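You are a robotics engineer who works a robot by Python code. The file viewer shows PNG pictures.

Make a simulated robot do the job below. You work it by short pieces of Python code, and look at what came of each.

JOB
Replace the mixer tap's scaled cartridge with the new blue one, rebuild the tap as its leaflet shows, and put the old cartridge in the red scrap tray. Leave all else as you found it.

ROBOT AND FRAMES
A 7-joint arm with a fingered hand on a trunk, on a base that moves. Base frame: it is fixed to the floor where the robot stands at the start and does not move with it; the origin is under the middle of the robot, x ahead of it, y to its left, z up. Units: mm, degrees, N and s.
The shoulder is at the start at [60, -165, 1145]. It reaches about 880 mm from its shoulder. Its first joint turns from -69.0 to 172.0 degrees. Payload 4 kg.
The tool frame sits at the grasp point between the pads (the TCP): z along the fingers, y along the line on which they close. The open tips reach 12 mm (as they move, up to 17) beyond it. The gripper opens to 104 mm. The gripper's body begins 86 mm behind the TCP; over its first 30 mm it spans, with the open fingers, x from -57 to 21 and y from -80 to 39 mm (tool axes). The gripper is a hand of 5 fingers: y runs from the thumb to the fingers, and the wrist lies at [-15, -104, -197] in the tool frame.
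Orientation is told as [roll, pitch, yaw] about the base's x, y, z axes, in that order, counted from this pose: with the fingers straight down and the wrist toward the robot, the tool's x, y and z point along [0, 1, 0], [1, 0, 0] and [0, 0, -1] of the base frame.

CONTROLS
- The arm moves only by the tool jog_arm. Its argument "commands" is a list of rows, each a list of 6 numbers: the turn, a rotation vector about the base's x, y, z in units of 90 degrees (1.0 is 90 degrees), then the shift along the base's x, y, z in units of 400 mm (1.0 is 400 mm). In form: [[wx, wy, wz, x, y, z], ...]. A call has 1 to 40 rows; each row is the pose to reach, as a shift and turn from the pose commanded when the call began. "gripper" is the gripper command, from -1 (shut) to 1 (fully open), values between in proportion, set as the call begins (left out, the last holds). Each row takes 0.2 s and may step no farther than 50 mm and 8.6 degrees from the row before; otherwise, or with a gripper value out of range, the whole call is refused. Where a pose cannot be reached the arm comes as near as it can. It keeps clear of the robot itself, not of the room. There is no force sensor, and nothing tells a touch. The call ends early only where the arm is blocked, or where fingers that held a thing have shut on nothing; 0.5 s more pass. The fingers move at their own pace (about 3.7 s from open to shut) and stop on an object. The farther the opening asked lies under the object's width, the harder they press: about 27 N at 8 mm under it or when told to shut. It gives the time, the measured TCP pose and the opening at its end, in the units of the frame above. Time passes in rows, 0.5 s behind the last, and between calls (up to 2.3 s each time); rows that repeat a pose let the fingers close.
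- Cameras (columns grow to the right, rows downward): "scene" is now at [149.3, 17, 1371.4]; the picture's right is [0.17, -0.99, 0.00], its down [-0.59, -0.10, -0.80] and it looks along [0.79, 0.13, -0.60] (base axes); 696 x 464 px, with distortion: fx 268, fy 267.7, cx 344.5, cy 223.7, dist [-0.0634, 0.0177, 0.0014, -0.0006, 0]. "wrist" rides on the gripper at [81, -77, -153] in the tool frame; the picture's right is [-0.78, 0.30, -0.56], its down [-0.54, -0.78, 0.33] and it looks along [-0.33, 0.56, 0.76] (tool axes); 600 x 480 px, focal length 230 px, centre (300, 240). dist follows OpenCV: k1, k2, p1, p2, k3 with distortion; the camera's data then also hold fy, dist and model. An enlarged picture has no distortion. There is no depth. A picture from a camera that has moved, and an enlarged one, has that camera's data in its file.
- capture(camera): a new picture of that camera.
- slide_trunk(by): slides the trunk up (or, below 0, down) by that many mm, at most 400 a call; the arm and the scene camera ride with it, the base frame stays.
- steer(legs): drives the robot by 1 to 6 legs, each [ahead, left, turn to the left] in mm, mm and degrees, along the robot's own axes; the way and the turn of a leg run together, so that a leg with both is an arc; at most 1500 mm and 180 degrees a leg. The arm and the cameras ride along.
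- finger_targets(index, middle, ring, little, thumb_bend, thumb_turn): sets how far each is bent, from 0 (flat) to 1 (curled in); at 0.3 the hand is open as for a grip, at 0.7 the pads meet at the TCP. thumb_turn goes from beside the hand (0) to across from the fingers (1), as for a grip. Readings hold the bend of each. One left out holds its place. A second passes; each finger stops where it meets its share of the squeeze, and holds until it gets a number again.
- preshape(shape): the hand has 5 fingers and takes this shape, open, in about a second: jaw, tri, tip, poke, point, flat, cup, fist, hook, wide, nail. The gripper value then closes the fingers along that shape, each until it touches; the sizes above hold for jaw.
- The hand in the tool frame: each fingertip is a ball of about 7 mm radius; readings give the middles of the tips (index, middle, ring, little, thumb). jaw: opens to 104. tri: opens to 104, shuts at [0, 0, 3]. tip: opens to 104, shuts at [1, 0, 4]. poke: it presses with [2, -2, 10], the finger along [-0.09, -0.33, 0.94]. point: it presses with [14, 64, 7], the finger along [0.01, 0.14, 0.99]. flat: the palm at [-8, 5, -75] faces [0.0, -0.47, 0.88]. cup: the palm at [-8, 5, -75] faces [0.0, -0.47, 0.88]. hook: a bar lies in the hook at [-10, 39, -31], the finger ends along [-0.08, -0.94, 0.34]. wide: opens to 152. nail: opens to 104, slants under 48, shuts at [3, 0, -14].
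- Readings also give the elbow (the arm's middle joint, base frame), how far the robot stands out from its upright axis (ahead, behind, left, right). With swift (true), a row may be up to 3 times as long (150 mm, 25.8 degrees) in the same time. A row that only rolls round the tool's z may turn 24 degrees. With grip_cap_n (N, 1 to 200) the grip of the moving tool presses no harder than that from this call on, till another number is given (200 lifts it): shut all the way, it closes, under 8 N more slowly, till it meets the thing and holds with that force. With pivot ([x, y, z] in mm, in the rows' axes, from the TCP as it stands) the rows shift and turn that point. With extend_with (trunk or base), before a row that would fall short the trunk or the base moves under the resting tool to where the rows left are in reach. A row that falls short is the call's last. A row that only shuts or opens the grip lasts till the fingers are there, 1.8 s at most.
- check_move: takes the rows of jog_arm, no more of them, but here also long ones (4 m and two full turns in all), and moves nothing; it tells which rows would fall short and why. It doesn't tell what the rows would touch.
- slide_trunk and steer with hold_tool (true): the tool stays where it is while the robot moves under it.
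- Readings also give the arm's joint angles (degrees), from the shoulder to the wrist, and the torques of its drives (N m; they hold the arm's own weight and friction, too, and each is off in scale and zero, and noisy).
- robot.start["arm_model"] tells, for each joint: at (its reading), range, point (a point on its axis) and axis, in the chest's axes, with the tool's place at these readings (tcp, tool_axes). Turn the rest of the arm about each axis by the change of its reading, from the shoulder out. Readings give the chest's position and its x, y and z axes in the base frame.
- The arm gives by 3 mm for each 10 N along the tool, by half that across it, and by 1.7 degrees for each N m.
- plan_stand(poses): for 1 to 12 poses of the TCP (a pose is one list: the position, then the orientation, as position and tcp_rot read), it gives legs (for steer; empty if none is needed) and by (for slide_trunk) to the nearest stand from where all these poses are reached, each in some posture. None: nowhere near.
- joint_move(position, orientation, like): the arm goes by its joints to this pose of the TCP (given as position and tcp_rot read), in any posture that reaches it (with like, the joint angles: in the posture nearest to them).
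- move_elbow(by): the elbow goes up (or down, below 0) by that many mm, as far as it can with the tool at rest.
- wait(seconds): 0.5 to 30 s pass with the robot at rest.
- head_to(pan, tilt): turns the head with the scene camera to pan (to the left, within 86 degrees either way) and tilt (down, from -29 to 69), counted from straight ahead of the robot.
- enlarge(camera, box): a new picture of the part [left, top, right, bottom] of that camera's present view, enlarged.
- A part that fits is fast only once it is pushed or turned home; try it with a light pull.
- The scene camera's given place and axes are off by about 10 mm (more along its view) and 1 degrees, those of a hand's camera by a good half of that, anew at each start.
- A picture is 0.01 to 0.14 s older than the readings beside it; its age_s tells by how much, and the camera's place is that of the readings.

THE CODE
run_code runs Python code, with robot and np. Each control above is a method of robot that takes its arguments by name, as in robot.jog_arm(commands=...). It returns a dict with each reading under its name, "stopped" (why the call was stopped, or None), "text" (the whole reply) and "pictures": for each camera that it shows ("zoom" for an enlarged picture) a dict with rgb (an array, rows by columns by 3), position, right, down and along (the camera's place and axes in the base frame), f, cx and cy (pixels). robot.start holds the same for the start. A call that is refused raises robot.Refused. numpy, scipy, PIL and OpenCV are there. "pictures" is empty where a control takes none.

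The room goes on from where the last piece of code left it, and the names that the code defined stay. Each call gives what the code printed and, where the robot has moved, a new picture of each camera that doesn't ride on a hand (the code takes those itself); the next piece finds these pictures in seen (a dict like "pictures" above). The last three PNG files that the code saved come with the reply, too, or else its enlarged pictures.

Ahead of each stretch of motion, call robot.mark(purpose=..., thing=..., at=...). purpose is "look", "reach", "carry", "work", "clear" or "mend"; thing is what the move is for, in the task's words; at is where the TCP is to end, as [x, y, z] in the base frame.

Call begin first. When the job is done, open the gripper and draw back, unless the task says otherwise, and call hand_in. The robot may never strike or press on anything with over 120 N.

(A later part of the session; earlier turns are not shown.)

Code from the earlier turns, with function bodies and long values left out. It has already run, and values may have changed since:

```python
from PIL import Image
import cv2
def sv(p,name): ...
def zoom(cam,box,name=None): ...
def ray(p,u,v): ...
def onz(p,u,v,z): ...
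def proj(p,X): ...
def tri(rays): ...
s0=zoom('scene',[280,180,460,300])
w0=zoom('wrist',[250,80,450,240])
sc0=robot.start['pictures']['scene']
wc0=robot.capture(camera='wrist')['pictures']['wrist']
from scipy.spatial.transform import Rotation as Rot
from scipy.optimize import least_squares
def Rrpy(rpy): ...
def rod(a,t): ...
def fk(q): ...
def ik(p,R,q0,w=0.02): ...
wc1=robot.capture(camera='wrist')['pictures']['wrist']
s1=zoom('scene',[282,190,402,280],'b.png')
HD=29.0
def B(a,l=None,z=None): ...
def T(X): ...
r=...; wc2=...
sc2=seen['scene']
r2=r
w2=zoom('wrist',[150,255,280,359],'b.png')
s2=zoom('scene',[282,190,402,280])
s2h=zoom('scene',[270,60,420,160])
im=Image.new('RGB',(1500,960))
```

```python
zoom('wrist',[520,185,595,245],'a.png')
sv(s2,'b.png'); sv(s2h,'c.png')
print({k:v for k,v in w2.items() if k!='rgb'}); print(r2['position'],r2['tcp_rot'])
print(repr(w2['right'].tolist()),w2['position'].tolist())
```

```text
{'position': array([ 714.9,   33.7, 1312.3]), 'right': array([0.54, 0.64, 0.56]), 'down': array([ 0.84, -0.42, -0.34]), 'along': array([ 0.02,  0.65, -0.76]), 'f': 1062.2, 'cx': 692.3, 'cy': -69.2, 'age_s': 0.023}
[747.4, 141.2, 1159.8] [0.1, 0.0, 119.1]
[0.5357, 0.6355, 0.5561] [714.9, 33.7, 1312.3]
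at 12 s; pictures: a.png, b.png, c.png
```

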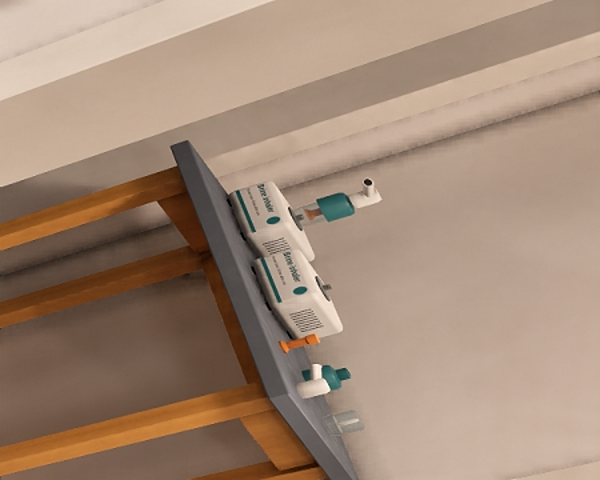

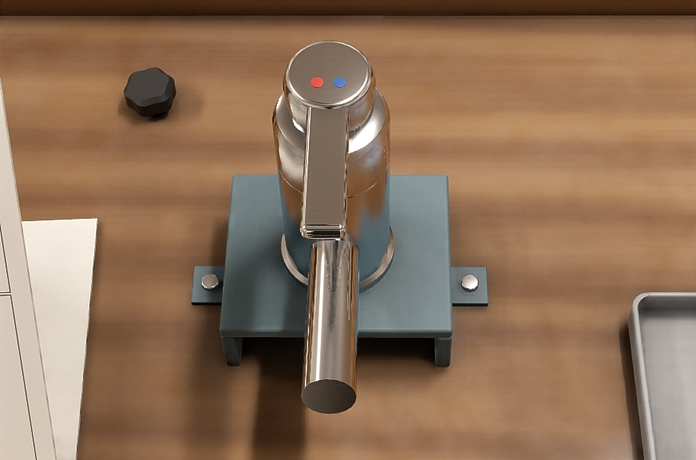

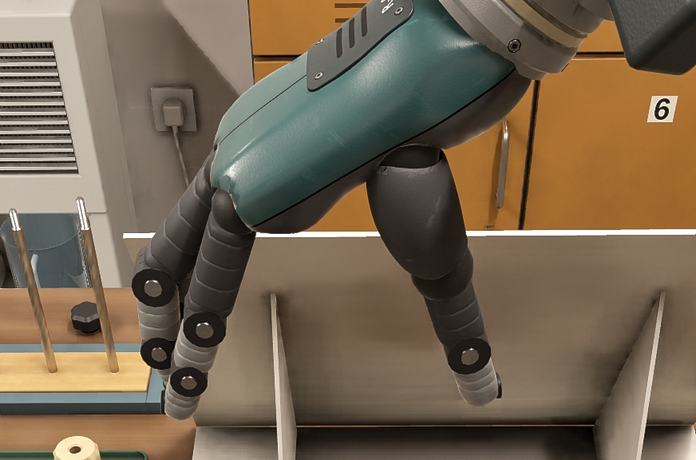

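```python
def blob(p,u,v,kind,rad=14):
    im=p['rgb'].astype(float); u0,v0=int(round(u)),int(round(v))
    sub=im[max(v0-rad,0):v0+rad+1,max(u0-rad,0):u0+rad+1]
    s=sub[...,0]-sub[...,1] if kind=='r' else sub[...,2]-sub[...,0]
    lo=np.percentile(s,25); hi=np.percentile(s,99); w=np.clip((s-lo)/(hi-lo)*2-0.5,0,1)
    yy,xx=np.mgrid[:s.shape[0],:s.shape[1]]
    return (max(u0-rad,0)+(w*xx).sum()/w.sum(), max(v0-rad,0)+(w*yy).sum()/w.sum())
OBS=[]  # (cam, pose id, picture, name, u, v, sigma px)
def ob(cam,pid,p,**kw):
    for n,uv in kw.items(): OBS.append((cam,pid,p,n,uv[0],uv[1],uv[2] if len(uv)>2 else 1.0))
ob('s',0,s0,red=blob(s0,198,89,'r',7),blue=blob(s0,212,86,'b',7),scL=(126,289),BL=(124,217,2),BR=(260,188,2),spout=(255,281,2))
ob('w',0,w0,red=blob(w0,311,176,'r',5),blue=blob(w0,315,172,'b',5),spout=(268,320,2))
ob('s',1,s1,red=blob(s1,322,80,'r'),blue=blob(s1,345,80,'b'),scL=(213,280),scR=(473,282),BL=(237,174,2),BR=(452,175,2),foot=(101,217),spout=(334,394,2))
ob('s',2,s2,red=blob(s2,317,82,'r'),blue=blob(s2,339,82,'b'),scL=(209,281),scR=(469,283),BL=(232,175,2),BR=(448,176,2),foot=(97,219),spout=(329,396,2))
ob('w',2,w2,red=blob(w2,421,187,'r'),blue=blob(w2,406,216,'b'),scL=(366,121,1.5),scR=(195,427,1.5),BR=(340,445,2),foot=(499,52))
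ob('s',0,sc0,lTL=(74,222),lTR=(275,183),lBL=(119,355),lBR=(302,299))
ob('w',0,wc0,lTR=(338,90),lBL=(103,169),lBR=(287,202))
ob('w',1,wc1,lTL=(162,58),lBL=(114,186),lBR=(264,268),lTR=(330,191))
ob('s',2,sc2,lTL=(79,188),lTR=(270,177),lBL=(127,298),lBR=(288,295),btn=blob(sc2,318,417,'r',8))
ob('w',2,wc2,lTL=(347,90),lTR=(305,213),lBR=(184,224),btn=blob(wc2,84,252,'r',9))
FIX=[] # (cam,pid,picture,X,u,v,sigma mm)
def toolR(r): return Rrpy(r['tcp_rot'])
def t2b(r,x): return np.array(r['position'])+toolR(r)@np.array(x,float)
wf=zoom('wrist',[250,200,400,380],'a.png')
print(wf['rgb'].shape)
for i in [0,1,4]:
    X=t2b(r2,r2['fingertips'][i]); print(i,proj(wf,X),proj(s2h,X))
CAL={'s':np.zeros(6),'w':np.zeros(6)}
def corr(p,cam,c=None,extra=None):
    c=CAL[cam] if c is None else c
    if extra is not None: c=c+extra
    R=np.c_[p['right'],p['down'],p['along']]
    q=dict(p); q['position']=np.array(p['position'])+R@c[:3]
    R2=R@Rot.from_rotvec(np.radians(c[3:])).as_matrix()
    q['right'],q['down'],q['along']=R2.T
    return q
PTS={};EX={}
def bundle(verbose=True):
    names=sorted({o[3] for o in OBS}); pids=sorted({(o[0],o[1]) for o in OBS}|{(o[0],o[1]) for o in FIX},key=str)
    for n in names:
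        if n not in PTS: PTS[n]=tri([ray(o[2],o[4],o[5]) for o in OBS if o[3]==n])[0]
    ALL=[(o[0],o[1],o[2],names.index(o[3]),o[4],o[5],o[6]/o[2]['f']) for o in OBS]+[(o[0],o[1],o[2],len(names)+k,o[4],o[5],o[6]/np.linalg.norm(o[3]-o[2]['position'])) for k,o in enumerate(FIX)]
    XF=np.array([o[3] for o in FIX]).reshape(-1,3)
    Rs=np.array([np.c_[o[2]['right'],o[2]['down'],o[2]['along']] for o in ALL]); Ps=np.array([o[2]['position'] for o in ALL])
    D=np.array([Rs[k].T@ray(o[2],o[4],o[5])[1] for k,o in enumerate(ALL)]); D=D[:,:2]/D[:,2:]
    ci=np.array([0 if o[0]=='s' else 1 for o in ALL]); pi=np.array([pids.index((o[0],o[1])) for o in ALL]); ni=np.array([o[3] for o in ALL]); sg=np.array([o[6] for o in ALL])
    def res(x):
        C=x[:12].reshape(2,6); E=x[12:12+6*len(pids)].reshape(-1,6); X=np.r_[x[12+6*len(pids):].reshape(-1,3),XF]
        c=C[ci]+E[pi]
        Y=np.einsum('kji,kj->ki',Rs,X[ni]-Ps)-c[:,:3]
        Y=Rot.from_rotvec(-np.radians(c[:,3:])).apply(Y)
        e=(Y[:,:2]/Y[:,2:]-D)/sg[:,None]
        return np.r_[e.ravel(),C[0]/[7,7,12,.7,.7,.7],C[1]/[4,4,6,.4,.4,.4],(E/[.3,.3,.3,.08,.08,.08]).ravel()]
    x0=np.r_[CAL['s'],CAL['w'],np.zeros(6*len(pids)),np.array([PTS[n] for n in names]).ravel()]
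    s=least_squares(res,x0,loss='soft_l1',f_scale=2)
    x=s.x; CAL['s']=x[:6];CAL['w']=x[6:12]
    sd=np.sqrt(np.diag(np.linalg.pinv(s.jac.T@s.jac)))
    for k,pid in enumerate(pids): EX[pid]=x[12+6*k:18+6*k]
    for k,n in enumerate(names): PTS[n]=x[12+6*len(pids)+3*k:][:3]
    if verbose:
        print('cal',CAL,'\nsd',sd[:12])
        e=s.fun[:2*len(ALL)].reshape(-1,2); print('rms',np.sqrt((e**2).mean()))
        for k,o in enumerate(ALL):
            if np.abs(e[k]).max()>2.5: print('  out',o[0],o[1],names[o[3]] if o[3]<len(names) else 'fix',e[k])
        for k,n in enumerate(names): print(n,T(PTS[n]),sd[12+6*len(pids)+3*k:][:3])
bundle()
```

```text
(480, 600, 3)
0 [[266.33  68.94]] [[181.68 399.28]]
1 [[302.52  95.36]] [[183.08 372.84]]
4 [[164.16 426.09]] [[477.95 387.11]]
cal {'s': array([ 5.89,  5.04,  4.39,  0.35, -0.66,  0.49]), 'w': array([-1.79, -0.11, -6.05, -0.37, -0.63, -0.05])} 
sd [3.74 3.9  5.25 0.32 0.29 0.26 2.79 2.78 4.36 0.25 0.23 0.27]
rms 0.4132484279989932
BL [ 69.08  53.75 837.33] [3.7  2.81 6.89]
BR [ 69.06 -65.46 835.06] [3.22 2.85 6.36]
blue [ 14.14 -10.19 982.27] [2.16 2.33 4.51]
btn [-385.64   92.46  250.01] [ 6.21  4.67 22.66]
foot [ 68.68 136.26 796.32] [2.14 2.   6.58]
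lBL [-138.89  546.31  801.19] [2.58 3.39 6.47]
lBR [-124.34  128.68  800.69] [2.07 2.14 5.86]
lTL [  10.19  549.6  1062.  ] [2.23 3.5  4.53]
lTR [  27.27  133.35 1061.44] [2.01 1.93 4.3 ]
red [ 14.25  -0.23 982.32] [2.11 2.27 4.49]
scL [ 21.66  67.19 802.7 ] [2.1  1.97 5.89]
scR [ 19.92 -77.07 801.04] [2.89 2.99 6.52]
spout [-93.82  -3.9  890.31] [2.19 2.62 5.1 ]
at 12 s; pictures: a.png
```

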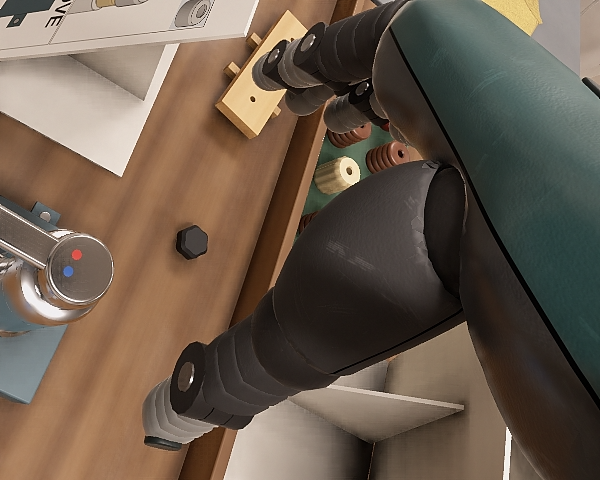

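```python
FIX.append(('s',2,s2h,t2b(r2,r2['fingertips'][4]),479,388,1.5)); FIX.append(('s',2,s2h,t2b(r2,r2['fingertips'][0]),181,401,1.5))
FIX.append(('w',2,wf,t2b(r2,r2['fingertips'][4]),165,425,2)); FIX.append(('w',2,wf,t2b(r2,r2['fingertips'][0]),268,73,2))
bundle()
ST={'r':r,'p':B(12,-15,1160),'R':Rrpy([0,0,119])}
def Ry(yaw): return Rrpy([0,0,HD+yaw])
def gval(w): return float(np.clip(w/52.0-1,-1,1))
def rows_for(wps,step=40,astep=8.0,ease=True):
    p0,R0_=ST['p'],ST['R']; rows=[]; pa,Ra=p0,R0_
    for wp in wps:
        pb,Rb=wp[0],wp[1]; st=wp[2] if len(wp)>2 else step
        rv=Rot.from_matrix(Rb@Ra.T).as_rotvec()
        n=max(1,int(np.ceil(max(np.linalg.norm(pb-pa)/st,np.degrees(np.linalg.norm(rv))/astep)-1e-6)))
        for k in range(1,n+1):
            s=k/n; p=pa+(pb-pa)*s; R=Rot.from_rotvec(rv*s).as_matrix()@Ra
            rows.append([float(x) for x in np.r_[np.degrees(Rot.from_matrix(R@R0_.T).as_rotvec())/90,(p-p0)/400]])
        pa,Ra=pb,Rb
    return rows,pa,Ra
def show(r):
    print('t',r['time_s'],'stop',r['stopped'],'T',T(r['position']),'cmd',T(ST['p']),'rot',np.array(r['tcp_rot'])-[0,0,HD],'w',r['width'])
    print('   tips',[r['fingertips'][i] for i in (0,1,4)],'q',r['joint angles'],'tq',r['joint torques'])
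def go(wps,grip=None,step=40,astep=8.0,quiet=False,**kw):
    rows,pa,Ra=rows_for(wps,step,astep)
    if grip is not None: kw['gripper']=grip
    r=robot.jog_arm(commands=rows,**kw)
    ST.update(r=r,p=pa,R=Ra)
    if not quiet or r['stopped']: show(r)
    if r['stopped']: print(r['text']); ST.update(p=np.array(r['position']),R=toolR(r))
    return r
def mark(purpose,thing,at): robot.mark(purpose=purpose,thing=thing,at=[float(x) for x in at])
def zoomat(cam,X,half,name=None):
    p=robot.capture(camera=cam)['pictures'][cam]
    u,v=proj(corr(p,cam),X)[0]; H,W=p['rgb'].shape[:2]
    hw=half; hh=half*H/W
    u=np.clip(u,hw,W-hw); v=np.clip(v,hh,H-hh)
    return zoom(cam,[round(u-hw),round(v-hh),round(u+hw),round(v+hh)],name)
r=robot.preshape(shape='tri'); print(r['text'])
r=go([(B(16,-5,1050),Ry(90))],grip=gval(62)); print(r['fingertips'],list(r['pictures']))
r3=r
w3=zoomat('wrist',B(0,-5,930),90,'a.png'); s3=zoomat('scene',B(16,-5,990),75,'b.png'); w3f=zoom('wrist',[220,200,400,344],'c.png')
```

```text
cal {'s': array([ 5.23,  2.05,  4.84,  0.43, -0.78,  0.39]), 'w': array([ 1.1 , -2.24, -6.51, -0.27, -0.65, -0.18])} 
sd [2.55 2.99 3.14 0.31 0.26 0.23 1.34 1.71 2.09 0.21 0.19 0.24]
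rms 0.4376594669242082
BL [ 69.13  55.53 843.39] [3.19 2.35 5.35]
BR [ 69.22 -62.86 841.38] [2.36 1.66 4.49]
blue [ 14.5   -8.2  987.39] [1.24 1.06 2.34]
btn [-382.     92.85  260.91] [ 5.82  3.89 21.04]
foot [ 68.35 137.43 802.99] [1.47 1.8  4.57]
lBL [-138.98  544.62  806.93] [2.32 3.04 4.95]
lBR [-123.27  129.44  806.73] [1.96 1.61 4.  ]
lTL [   9.31  548.6  1066.4 ] [2.14 3.07 2.84]
lTR [  27.25  134.52 1065.97] [1.48 1.55 2.32]
red [ 14.58   1.71 987.43] [1.2  1.04 2.33]
scL [ 21.95  68.77 809.02] [1.48 1.28 3.85]
scR [ 20.54 -74.49 807.51] [2.16 1.64 4.66]
spout [-92.6   -2.23 895.81] [1.76 1.32 3.21]
time_s: 12.6
position: [747.3, 141.3, 1159.7]
tcp_rot: [0.1, 0.0, 119.1]
width: 102.2
shape: tri
bend: [0.31, 0.3, 0.93, 0.93, 0.3, 0.97]
fingertips: [[8.5, 57.6, 3.5], [-8.7, 59.4, 4.3], [-23.7, -6.7, -53.7], [-36.5, -8.8, -57.2], [0.2, -60.4, 2.1]]
joint angles: [84.8, 32.8, -64.5, 91.3, 105.4, -81.1, -31.1]
joint torques: [16.8, 0.07, 7.83, 0.79, 0.45, 0.63, 0.03]
elbow: [765.8, -235.0, 1237.1]
trunk travel left (down, up): [-750.0, 160.0]
robot x, y, heading: [292.7, -116.3, 29.2]
stands out: [590.0, 240.0, 240.0, 415.0]
chest position: [298.0, -115.5, 1256.0]
chest axes: [[0.8749, 0.4843, -0.003], [-0.4843, 0.8749, 0.0021], [0.0036, -0.0004, 1.0]]
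head pan, tilt: [0.0, 54.0]
t 13.8 stop None T [  14.88   -4.71 1050.1 ] cmd [  16.   -5. 1050.] rot [ 0.1  0.1 90.1] w 61.3
   tips [[9.2, 38.0, 4.2], [-9.6, 38.9, 3.6], [0.5, -37.1, 3.6]] q [73.6, 33.1, -67.8, 92.9, 97.5, -72.7, -35.4] tq [16.26, -0.11, 8.08, 1.65, 0.42, 0.7, 0.0]
[[9.2, 38.0, 4.2], [-9.6, 38.9, 3.6], [-25.1, -7.3, -55.2], [-37.1, -8.0, -61.4], [0.5, -37.1, 3.6]] []
Traceback (most recent call last):
  File "code16", line 40, in <module>
    w3=zoomat('wrist',B(0,-5,930),90,'a.png'); s3=zoomat('scene',B(16,-5,990),75,'b.png'); w3f=zoom('wrist',[220,200,400,344],'c.png')
  File "code16", line 33, in zoomat
    u,v=proj(corr(p,cam),X)[0]; H,W=p['rgb'].shape[:2]
             ~~~~^^^^^^^
  File "code15", line 31, in corr
    c=CAL[cam] if c is None else c
      ~~~^^^^^
KeyError: 'wrist'
at 14 s; pictures: scene
```

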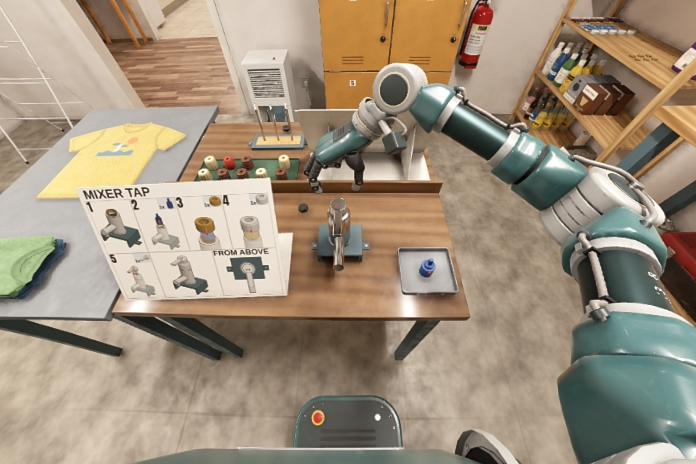

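```python
def zoomat(cam,X,half,name=None):
    p=robot.capture(camera=cam)['pictures'][cam]
    u,v=proj(corr(p,cam[0]),X)[0]; H,W=p['rgb'].shape[:2]
    hw=half; hh=half*H/W
    u=np.clip(u,hw,W-hw); v=np.clip(v,hh,H-hh)
    return zoom(cam,[round(u-hw),round(v-hh),round(u+hw),round(v+hh)],name)
w3=zoomat('wrist',B(0,-5,930),90,'a.png'); s3=zoomat('scene',B(16,-5,970),90,'b.png'); w3f=zoom('wrist',[220,200,400,344]); zoom('scene',[600,210,696,310],'c.png')
```

```text
at 14 s; pictures: a.png, b.png, c.png
```

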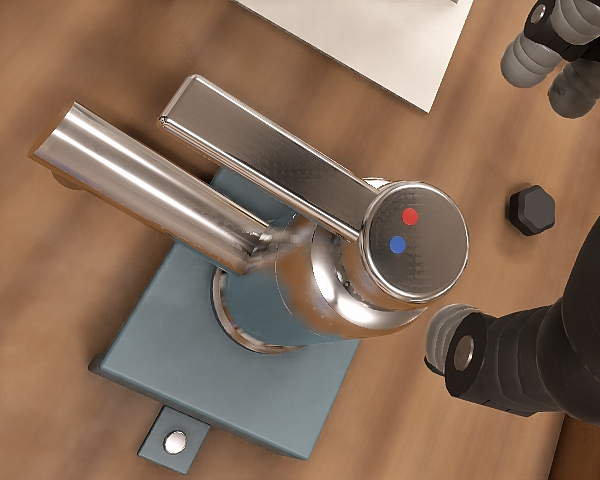

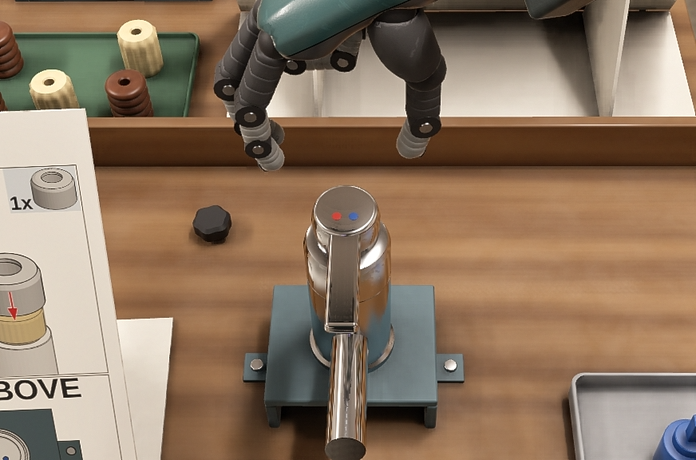

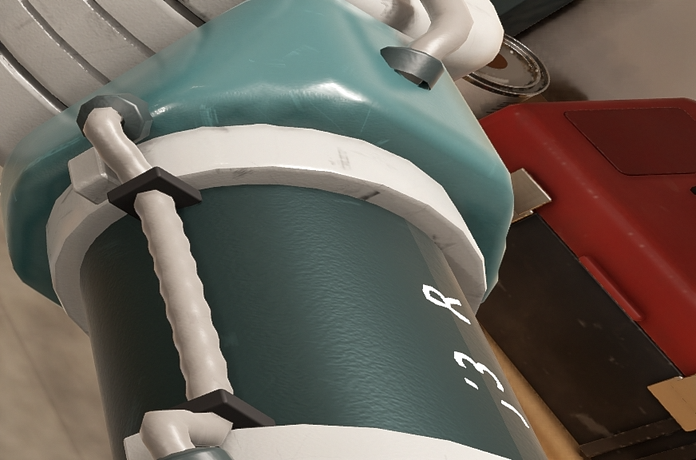

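```python
ob('w',3,w3,red=blob(w3,410,216,'r'),blue=blob(w3,397,244,'b'),scR=(175,442,1.5),BR=(305,461,2),foot=(428,113))
ob('s',3,s3,red=blob(s3,336,216,'r',8),blue=blob(s3,353,216,'b',8),scL=(256,365),scR=(450,366),BL=(273,286,2),BR=(433,286,2),foot=(173,318),spout=(345,449,2))
FIX.append(('w',3,w3,t2b(r3,r3['fingertips'][0]),522,65,1.0)); FIX.append(('w',3,w3,t2b(r3,r3['fingertips'][1]),571,96,1.0))
FIX.append(('s',3,s3,t2b(r3,r3['fingertips'][0]),272,159,1.0)); FIX.append(('s',3,s3,t2b(r3,r3['fingertips'][4]),411,146,1.5))
bundle()
def circ(c,rad,n=72,R=None):
    t=np.linspace(0,2*np.pi,n); P=np.c_[np.cos(t),np.sin(t),0*t]*rad
    return np.array(c)+(P if R is None else P@R.T)
def cp_(p,cam,pid=None): return corr(p,cam,extra=EX.get((cam,pid)))
def overlay(p,cam,curves,name,pid=None,k=2,crop=None):
    im=cv2.resize(np.ascontiguousarray(p['rgb']),None,fx=k,fy=k,interpolation=cv2.INTER_CUBIC); q=cp_(p,cam,pid)
    cols=[(0,255,0),(255,0,255),(0,255,255),(255,255,0),(255,0,0),(255,255,255)]
    for i,c in enumerate(curves):
        uv=(proj(q,c)+0.5)*k-0.5
        for u,v in uv: cv2.circle(im,(int(round(u*16)),int(round(v*16))),18,cols[i%6],-1,cv2.LINE_AA,4)
    if crop: im=im[crop[1]*k:crop[3]*k,crop[0]*k:crop[2]*k]
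    Image.fromarray(im).save(name)
def fitcirc(p,cam,uvs,z,pid=None):
    q=cp_(p,cam,pid); P=T(np.array([onz(q,u,v,z) for u,v in uvs]))[:,:2]
    s=least_squares(lambda x:np.linalg.norm(P-x[:2],axis=1)-x[2],np.r_[P.mean(0),10]); return s.x,np.abs(s.fun).max().round(2)
zt=T(PTS['red'])[2]
c,e=fitcirc(w3,'w',[(414,183),(450,197),(467,243),(452,281),(416,298),(380,281),(365,243),(378,202)],zt,3); print(c,e)
cs=[circ(B(c[0],c[1],z),rr) for z,rr in [(zt-2,19),(zt-22,19),(zt-34,25),(zt-60,25),(845,29)]]
overlay(w3,'w',cs,'a.png',3); overlay(s2,'s',cs,'b.png',2); overlay(w0,'w',cs,'c.png',0,k=4,crop=(150,130,400,340))
```

```text
cal {'s': array([ 5.21,  2.14,  4.55,  0.43, -0.77,  0.38]), 'w': array([ 0.88, -2.41, -6.93, -0.31, -0.63, -0.21])} 
sd [2.2  2.72 2.75 0.27 0.22 0.21 0.92 1.11 1.73 0.16 0.15 0.22]
rms 0.4099696844996121
BL [ 68.84  55.4  843.36] [2.92 2.22 4.66]
BR [ 69.15 -63.24 841.  ] [1.78 1.38 3.4 ]
blue [ 14.46  -8.37 987.3 ] [0.8  0.85 1.45]
btn [-382.34   92.74  258.57] [ 5.31  3.07 19.04]
foot [ 68.53 137.31 802.35] [1.   1.56 3.09]
lBL [-139.05  544.77  806.49] [2.12 2.9  4.39]
lBR [-123.38  129.29  806.45] [1.78 1.5  3.3 ]
lTL [   9.24  548.73 1066.2 ] [2.06 2.96 2.3 ]
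lTR [  27.2  134.5 1065.9] [1.38 1.49 1.85]
red [ 14.57   1.54 987.32] [0.76 0.84 1.43]
scL [ 21.96  68.65 808.55] [1.13 1.12 2.68]
scR [ 20.65 -74.73 806.95] [1.58 1.28 3.4 ]
spout [-92.61  -2.38 895.66] [1.5  1.07 2.54]
[20.29 -3.5  18.01] 0.48
at 14 s; pictures: a.png, b.png, c.png
```

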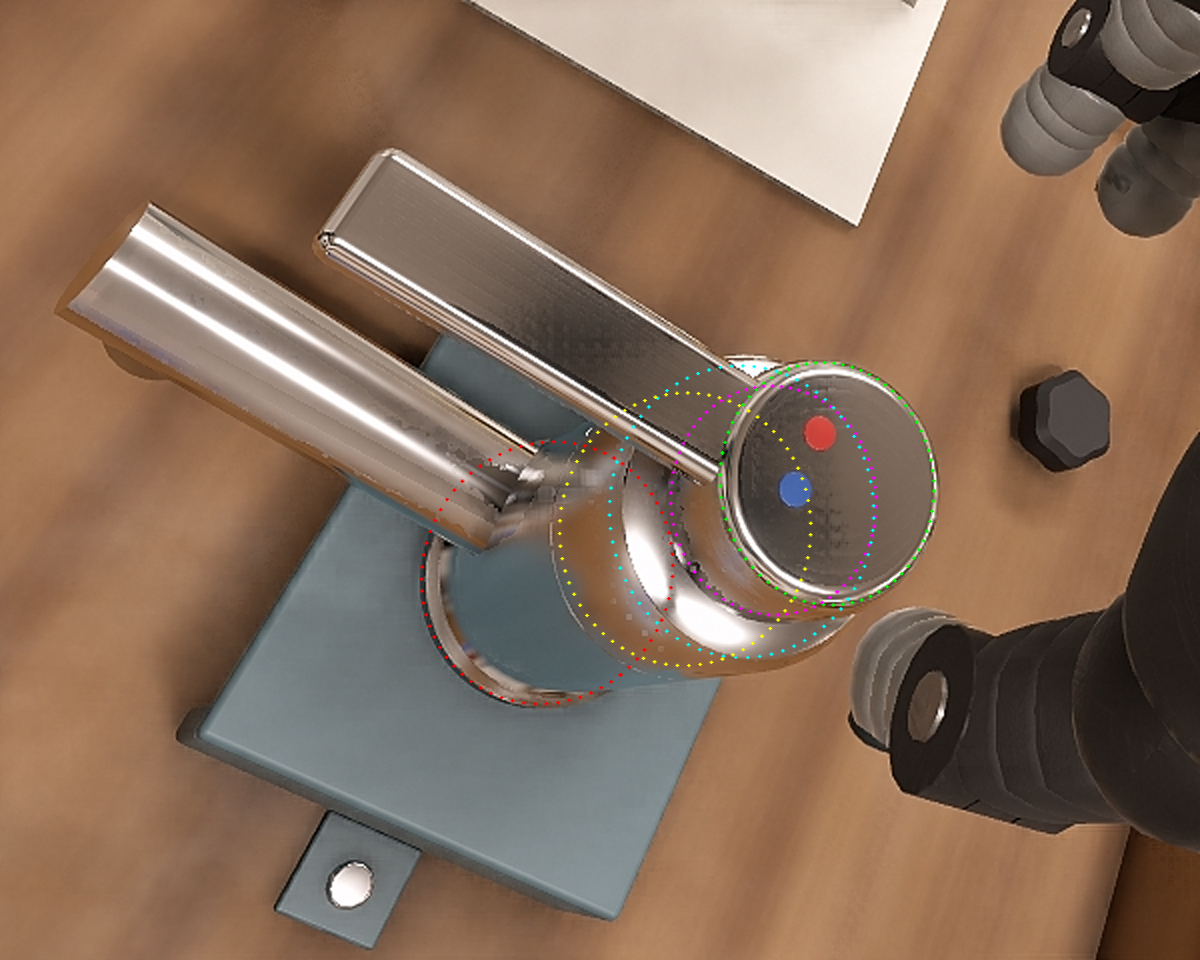

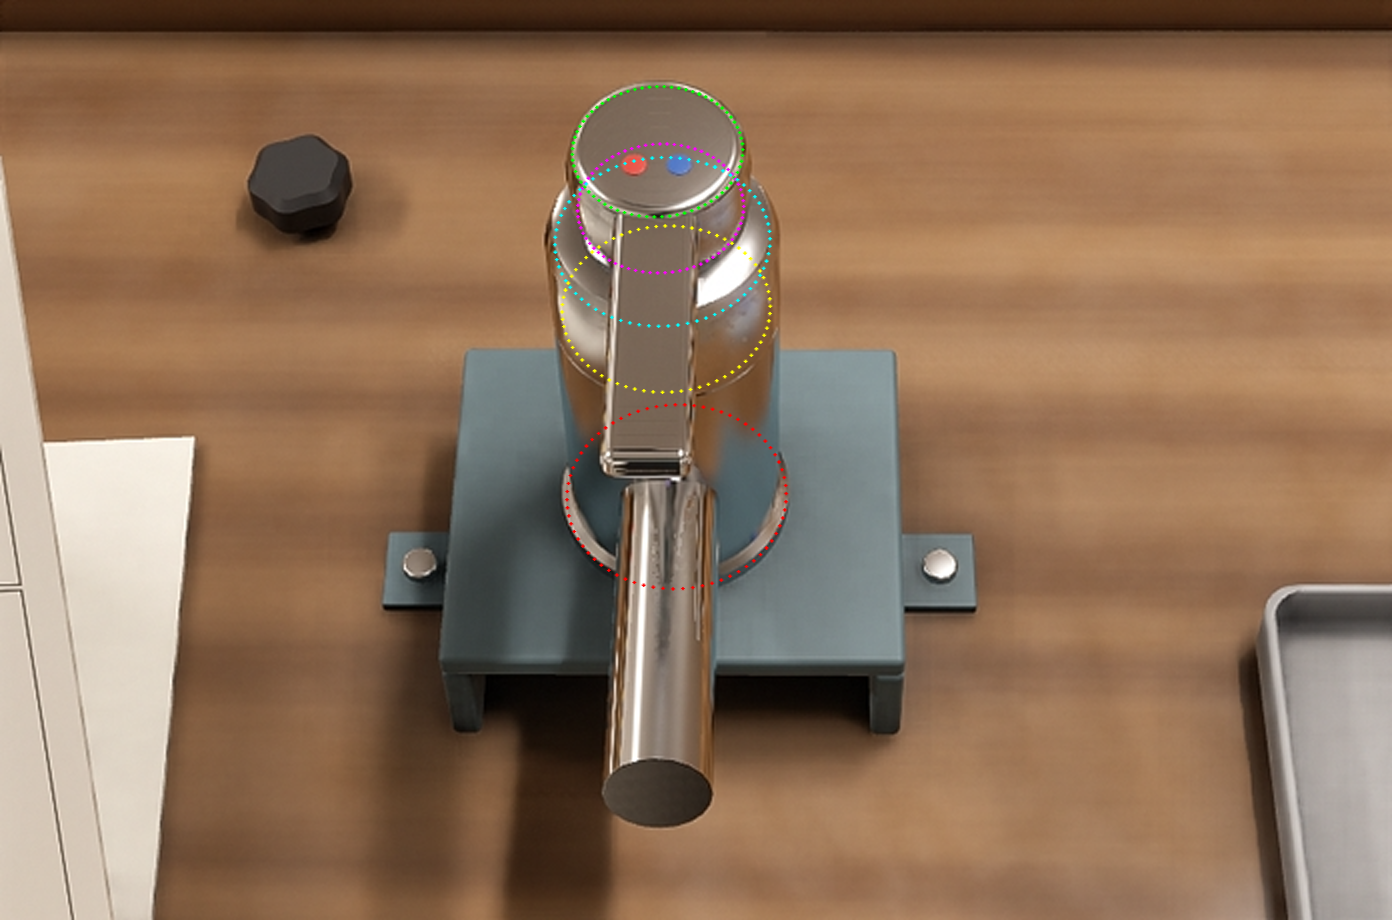

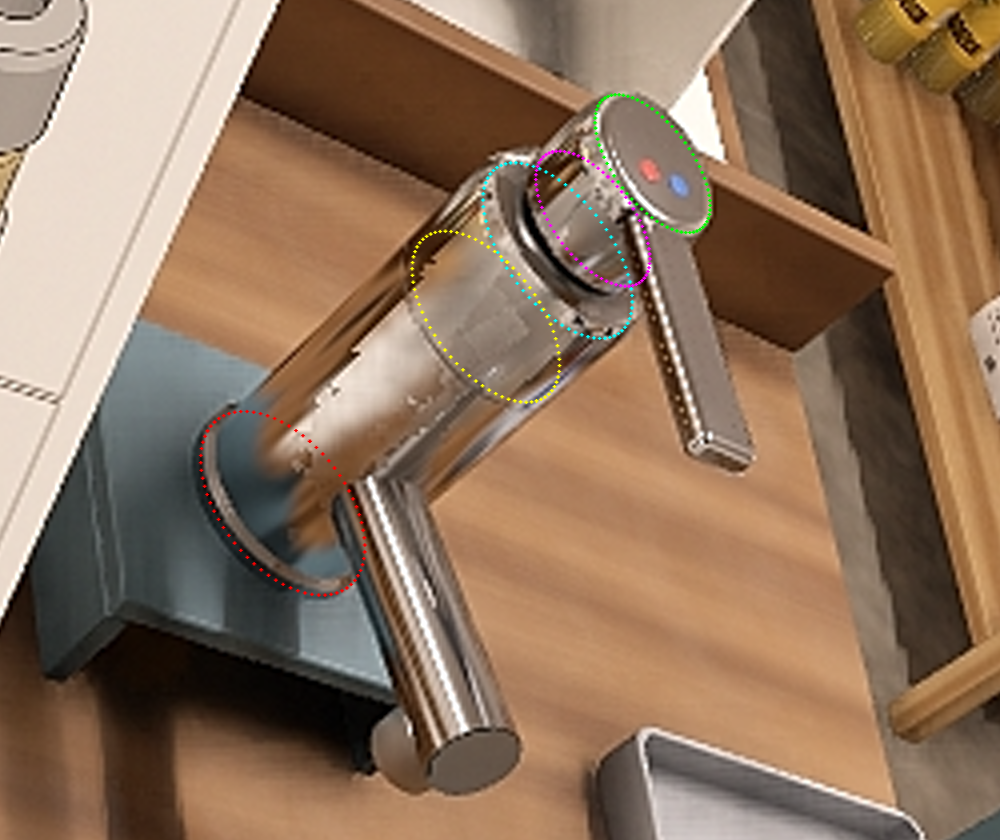

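```python
q=cp_(sc2,'s',2)
print([T(onz(q,u,v,818)).round(0) for u,v in [(398,248),(451,248),(459,294),(402,294)]],[T(onz(q,u,v,801)).round(0) for u,v in [(441,193),(469,317),(340,193)]])
AXIS=np.array([20.4,-3.4])
def A(z,da=0,dl=0): return B(AXIS[0]+da,AXIS[1]+dl,z)
mark('reach','tap lever',A(977))
r=go([(A(1010,0.7,-0.2),Ry(90)),(A(977,0.7,-0.2),Ry(90),17)],grip=gval(56))
w4=zoomat('wrist',A(975),90,'a.png'); s4=zoomat('scene',A(975),58,'b.png'); r4=r
```

```text
[array([   5., -161.,  818.]), array([   4., -307.,  818.]), array([-128., -297.,  818.]), array([-126., -156.,  818.])] [array([ 224., -331.,  801.]), array([-180., -315.,  801.]), array([226.,   1., 801.])]
t 15.1 stop None T [ 20.76  -3.39 976.5 ] cmd [ 21.1  -3.6 977. ] rot [ 0.1  0.  90.1] w 56.0
   tips [[8.9, 34.7, 4.5], [-9.4, 34.6, 4.1], [-0.4, -36.2, 2.9]] q [66.8, 32.1, -69.7, 89.7, 93.4, -67.7, -40.5] tq [16.0, -0.16, 7.98, 2.34, 0.57, 0.6, 0.01]
at 15 s; pictures: scene, a.png, b.png
```

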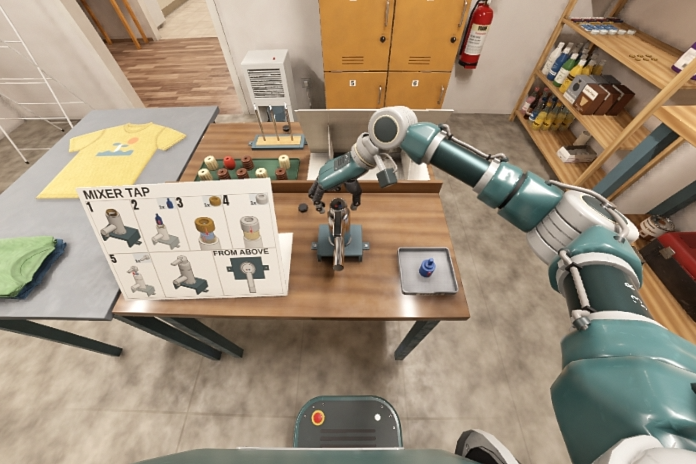

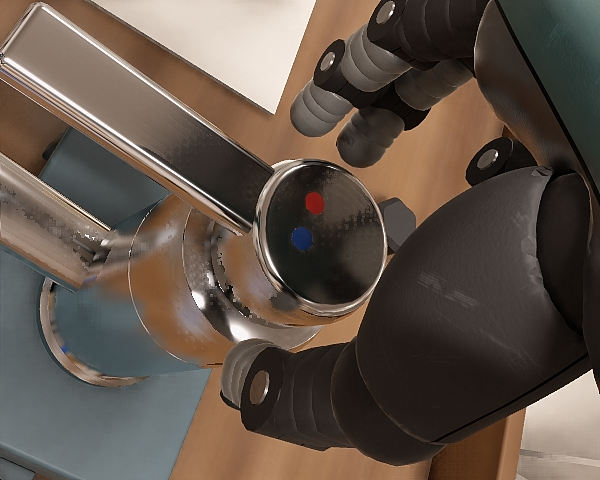

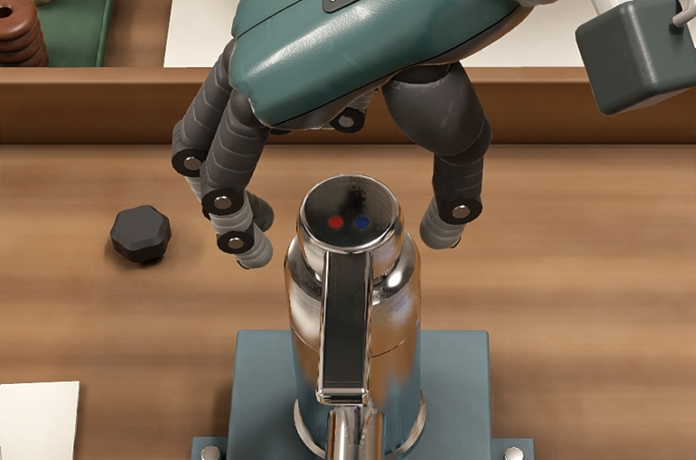

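```python
ob('w',4,w4,red=blob(w4,315,203,'r',18),blue=blob(w4,302,238,'b',18),foot=(275,114))
def hold(grip=None,n=1,**kw): return go([(ST['p'],ST['R'])]*n,grip=grip,**kw)
r=hold(-1); r5=r
w5=zoomat('wrist',A(975),90,'a.png'); s5=zoomat('scene',A(975),58,'b.png'); print(r['bend'])
```

```text
t 16.8 stop None T [ 20.22  -3.55 976.6 ] cmd [ 21.1  -3.6 977. ] rot [ 0.1  0.  90.1] w 29.1
   tips [[8.5, 20.3, 4.5], [-9.7, 22.7, 3.6], [1.2, -25.7, 3.0]] q [66.8, 32.1, -69.7, 89.7, 93.4, -67.7, -40.5] tq [17.1, -0.17, 8.34, 2.27, 0.48, 0.76, 0.0]
[0.59, 0.59, 0.98, 0.99, 0.55, 1.0]
at 17 s; pictures: scene, a.png, b.png
```

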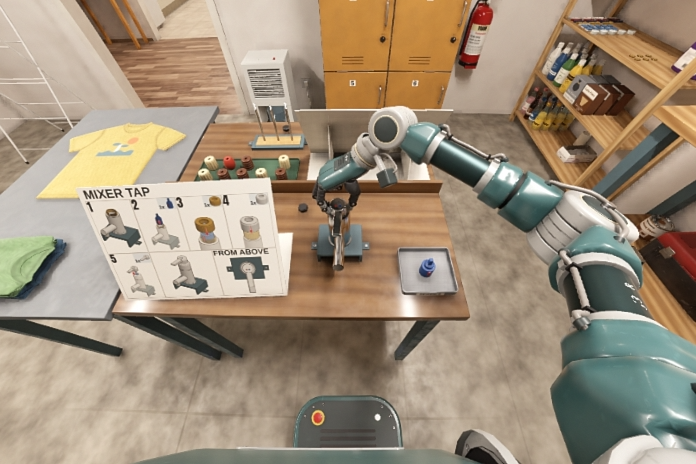

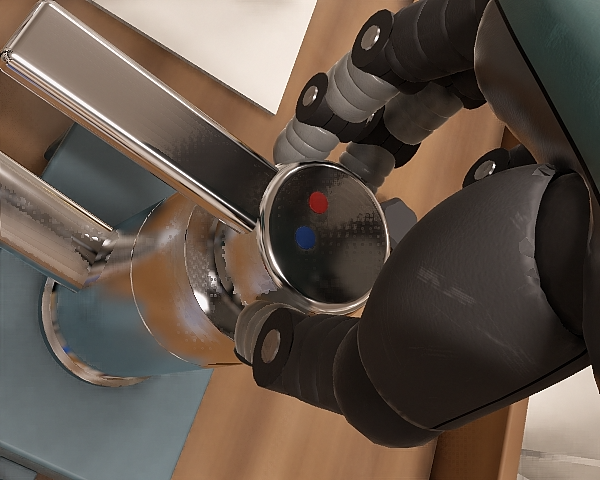

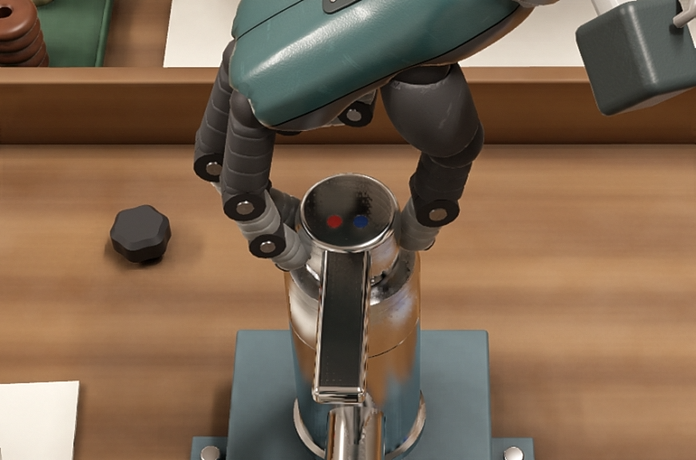

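```python
mark('work','tap lever',A(1022))
r=go([(A(997,0.7,-0.2),Ry(90),5),(A(1022,0.7,-0.2),Ry(90),9)]); r6=r
w6=zoomat('wrist',A(1000),110,'a.png'); s6=zoomat('scene',A(990),58,'b.png'); print(r['bend'])
```

```text
t 18.6 stop None T [  21.09   -3.   1022.1 ] cmd [  21.1   -3.6 1022. ] rot [ 0.1  0.  90.1] w 28.7
   tips [[8.5, 20.3, 4.5], [-9.1, 22.3, 4.5], [1.1, -25.5, 2.8]] q [71.3, 32.4, -68.7, 91.3, 96.0, -70.8, -37.4] tq [17.25, -0.24, 8.31, 2.25, 0.56, 0.59, 0.07]
[0.59, 0.59, 1.0, 1.0, 0.55, 1.0]
at 19 s; pictures: scene, a.png, b.png
```

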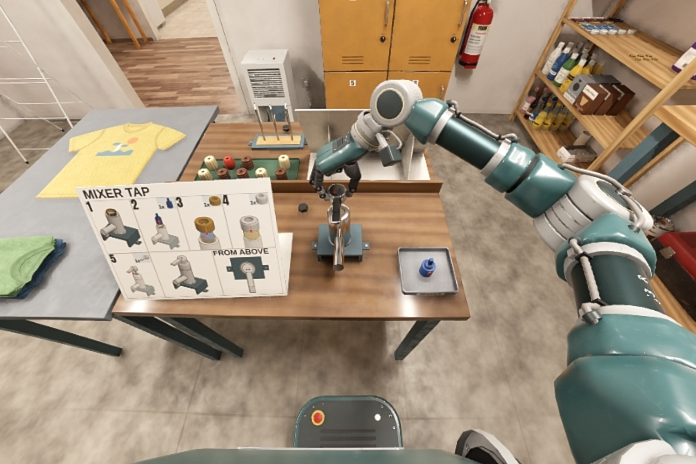

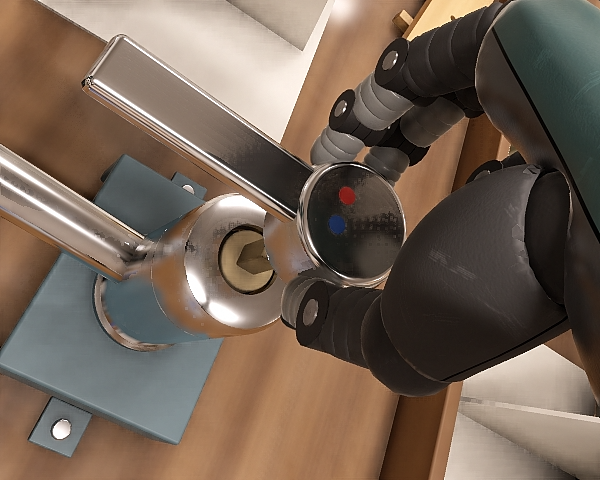

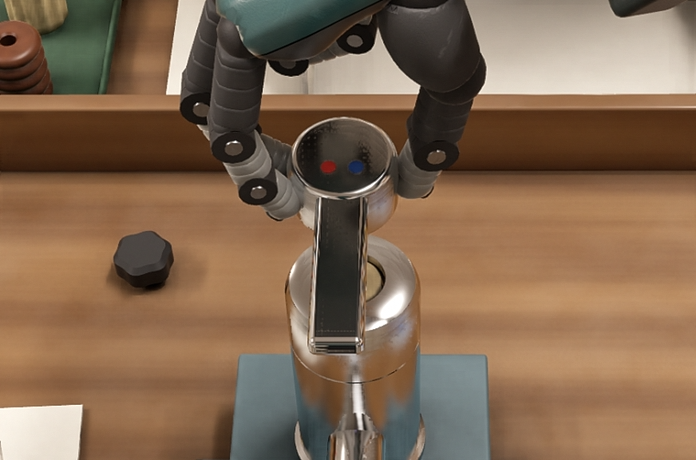

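```python
ob('w',6,w6,scR=(62,429,1.5),BR=(177,445,2))
bundle(False); print(CAL,T(PTS['red']),T(PTS['foot']))
def b2t(r,X): return (np.array(X)-np.array(r['position']))@toolR(r)
for rr,w,s,a,b,c,d in [(r5,w5,s5,(318,203),(305,237),(334,221),(361,221)),(r6,w6,s6,(347,196),(337,224),(328,167),(356,167))]:
    for k,uw,us in (('r',a,c),('b',b,d)):
        X,e=tri([ray(corr(w,'w'),*blob(w,*uw,k,16)),ray(corr(s,'s'),*blob(s,*us,k,12))]); print(k,b2t(rr,X),e)
LEV=(110,-240); 
rows,_,_=rows_for([(B(*LEV,814),Ry(60))],400,60); print(robot.check_move(commands=rows)['text'])
mark('carry','tap lever',B(*LEV,814))
r=go([(B(45,-75,1020),Ry(82)),(B(90,-185,960),Ry(68)),(B(*LEV,870),Ry(60)),(B(*LEV,830),Ry(60),20),(B(*LEV,814),Ry(60),6)]); r7=r
w7=zoomat('wrist',B(*LEV,814),110,'a.png'); s7=zoomat('scene',B(*LEV,814),58,'b.png')
```

```text
{'s': array([ 4.72,  3.34,  3.89,  0.53, -0.71,  0.37]), 'w': array([ 0.79, -2.88, -7.39, -0.37, -0.62, -0.27])} [ 14.77   1.43 987.09] [ 68.55 136.96 802.88]
r [  5.05   5.15 -10.38] [0.2, 0.2]
b [  5.33  -4.79 -10.4 ] [0.2, 0.2]
r [  6.6    5.18 -10.39] [0.3, 0.3]
b [  6.8   -4.77 -10.45] [0.3, 0.3]
every row is in reach
fingertips at the last pose, as now bent (base frame): [[934.0, 13.0, 810.0], [952.0, 13.0, 810.0], [969.0, -14.0, 880.0], [980.0, -15.0, 884.0], [942.0, -35.0, 811.0]]
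t 21.8 stop None T [ 111.13 -240.31  815.3 ] cmd [ 110. -240.  814.] rot [ 0.  -0.1 59.8] w 28.7
   tips [[8.5, 20.3, 4.5], [-9.1, 22.3, 4.5], [1.1, -25.5, 2.8]] q [52.6, 41.6, -64.3, 59.9, 99.0, -52.4, -59.7] tq [13.65, 4.72, 5.48, 2.92, 0.31, 0.16, 0.06]
at 22 s; pictures: scene, a.png, b.png
```

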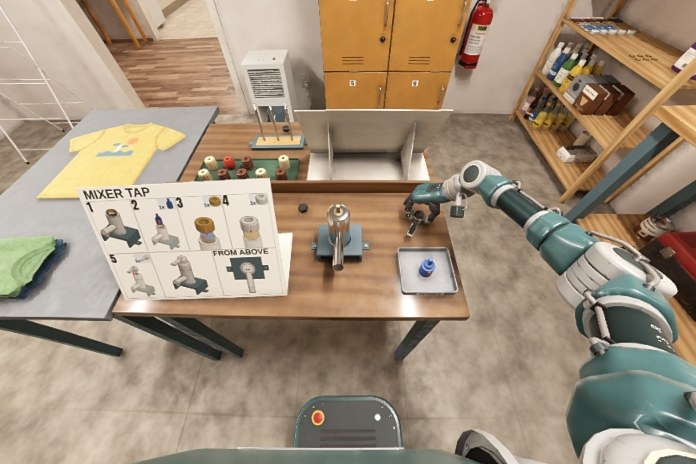

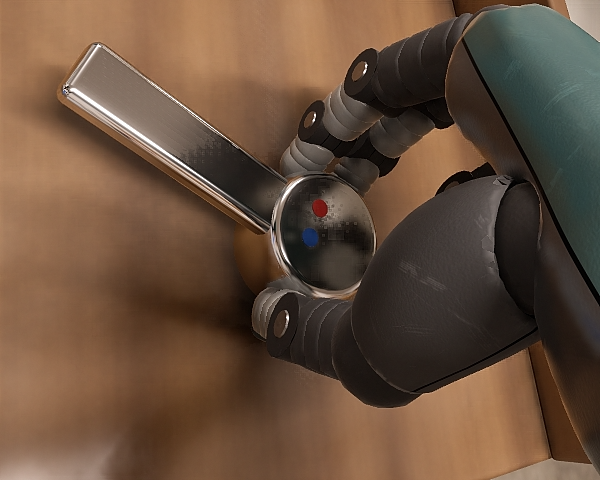

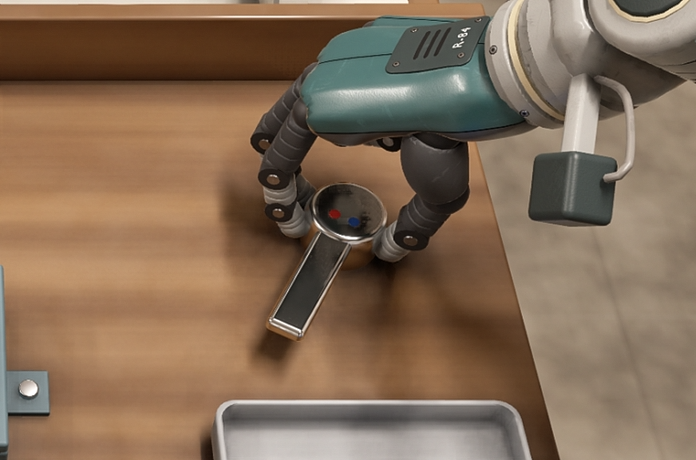

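```python
s7t=zoomat('scene',A(930),58,'c.png')
mark('clear','tap lever',B(*LEV,860))
r=hold(gval(56),quiet=True)
r=go([(B(*LEV,865),Ry(60),25)],grip=gval(72)); r8=r
w8=zoomat('wrist',B(90,-230,820),80,'a.png'); s8=zoomat('scene',B(*LEV,814),58,'b.png'); wc8=robot.capture(camera='wrist')['pictures']['wrist']; w8t=zoomat('wrist',A(900),100); w8c=zoomat('wrist',B(-60,-228,820),60)
```

```text
t 24.6 stop None T [ 109.03 -239.14  864.6 ] cmd [ 110. -240.  865.] rot [-0.1  0.  59.8] w 72.7
   tips [[9.2, 42.6, 4.6], [-9.3, 42.7, 3.9], [0.5, -44.3, 3.3]] q [55.5, 45.4, -63.7, 67.2, 97.0, -55.7, -53.1] tq [15.82, 4.3, 7.26, 2.56, 0.64, 0.35, 0.02]
at 25 s; pictures: scene, c.png, a.png, b.png
```

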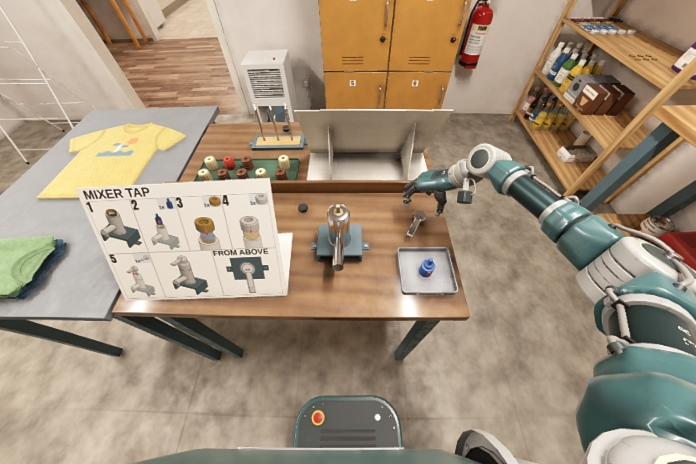

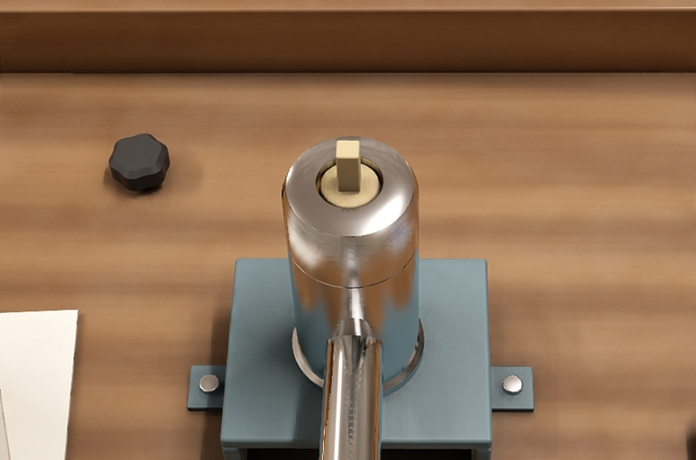

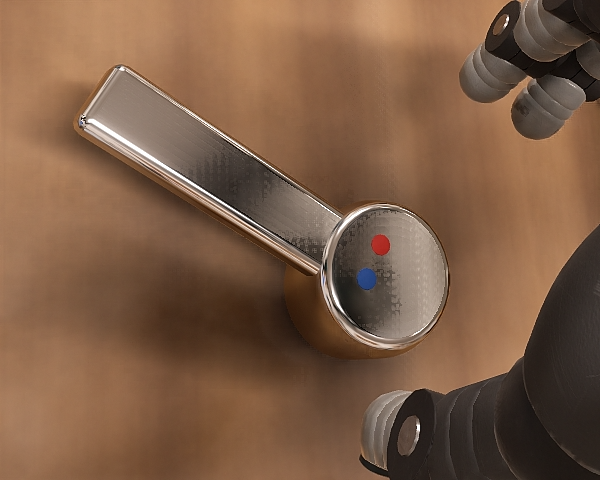

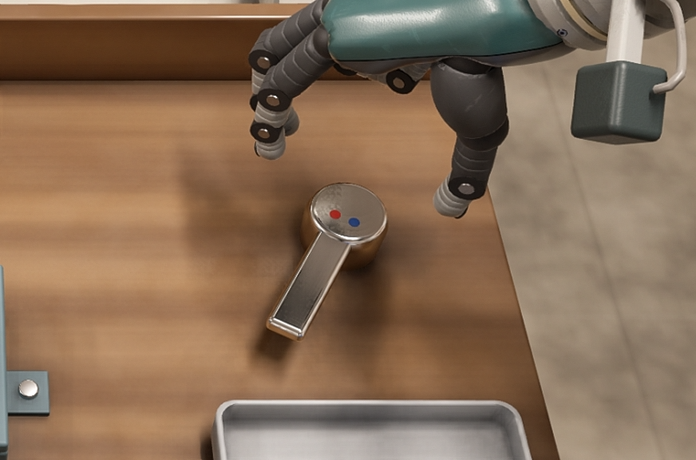

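```python
cs=[circ(A(z),rr) for z,rr in [(980,6.4),(959,13),(955,26.5),(927,26.5),(845,29.5)]]
overlay(w8t,'w',cs,'a.png'); overlay(s7t,'s',cs,'b.png',k=3,crop=(180,100,540,420)); sv(w8c,'c.png')
```

```text
at 25 s; pictures: a.png, b.png, c.png
```

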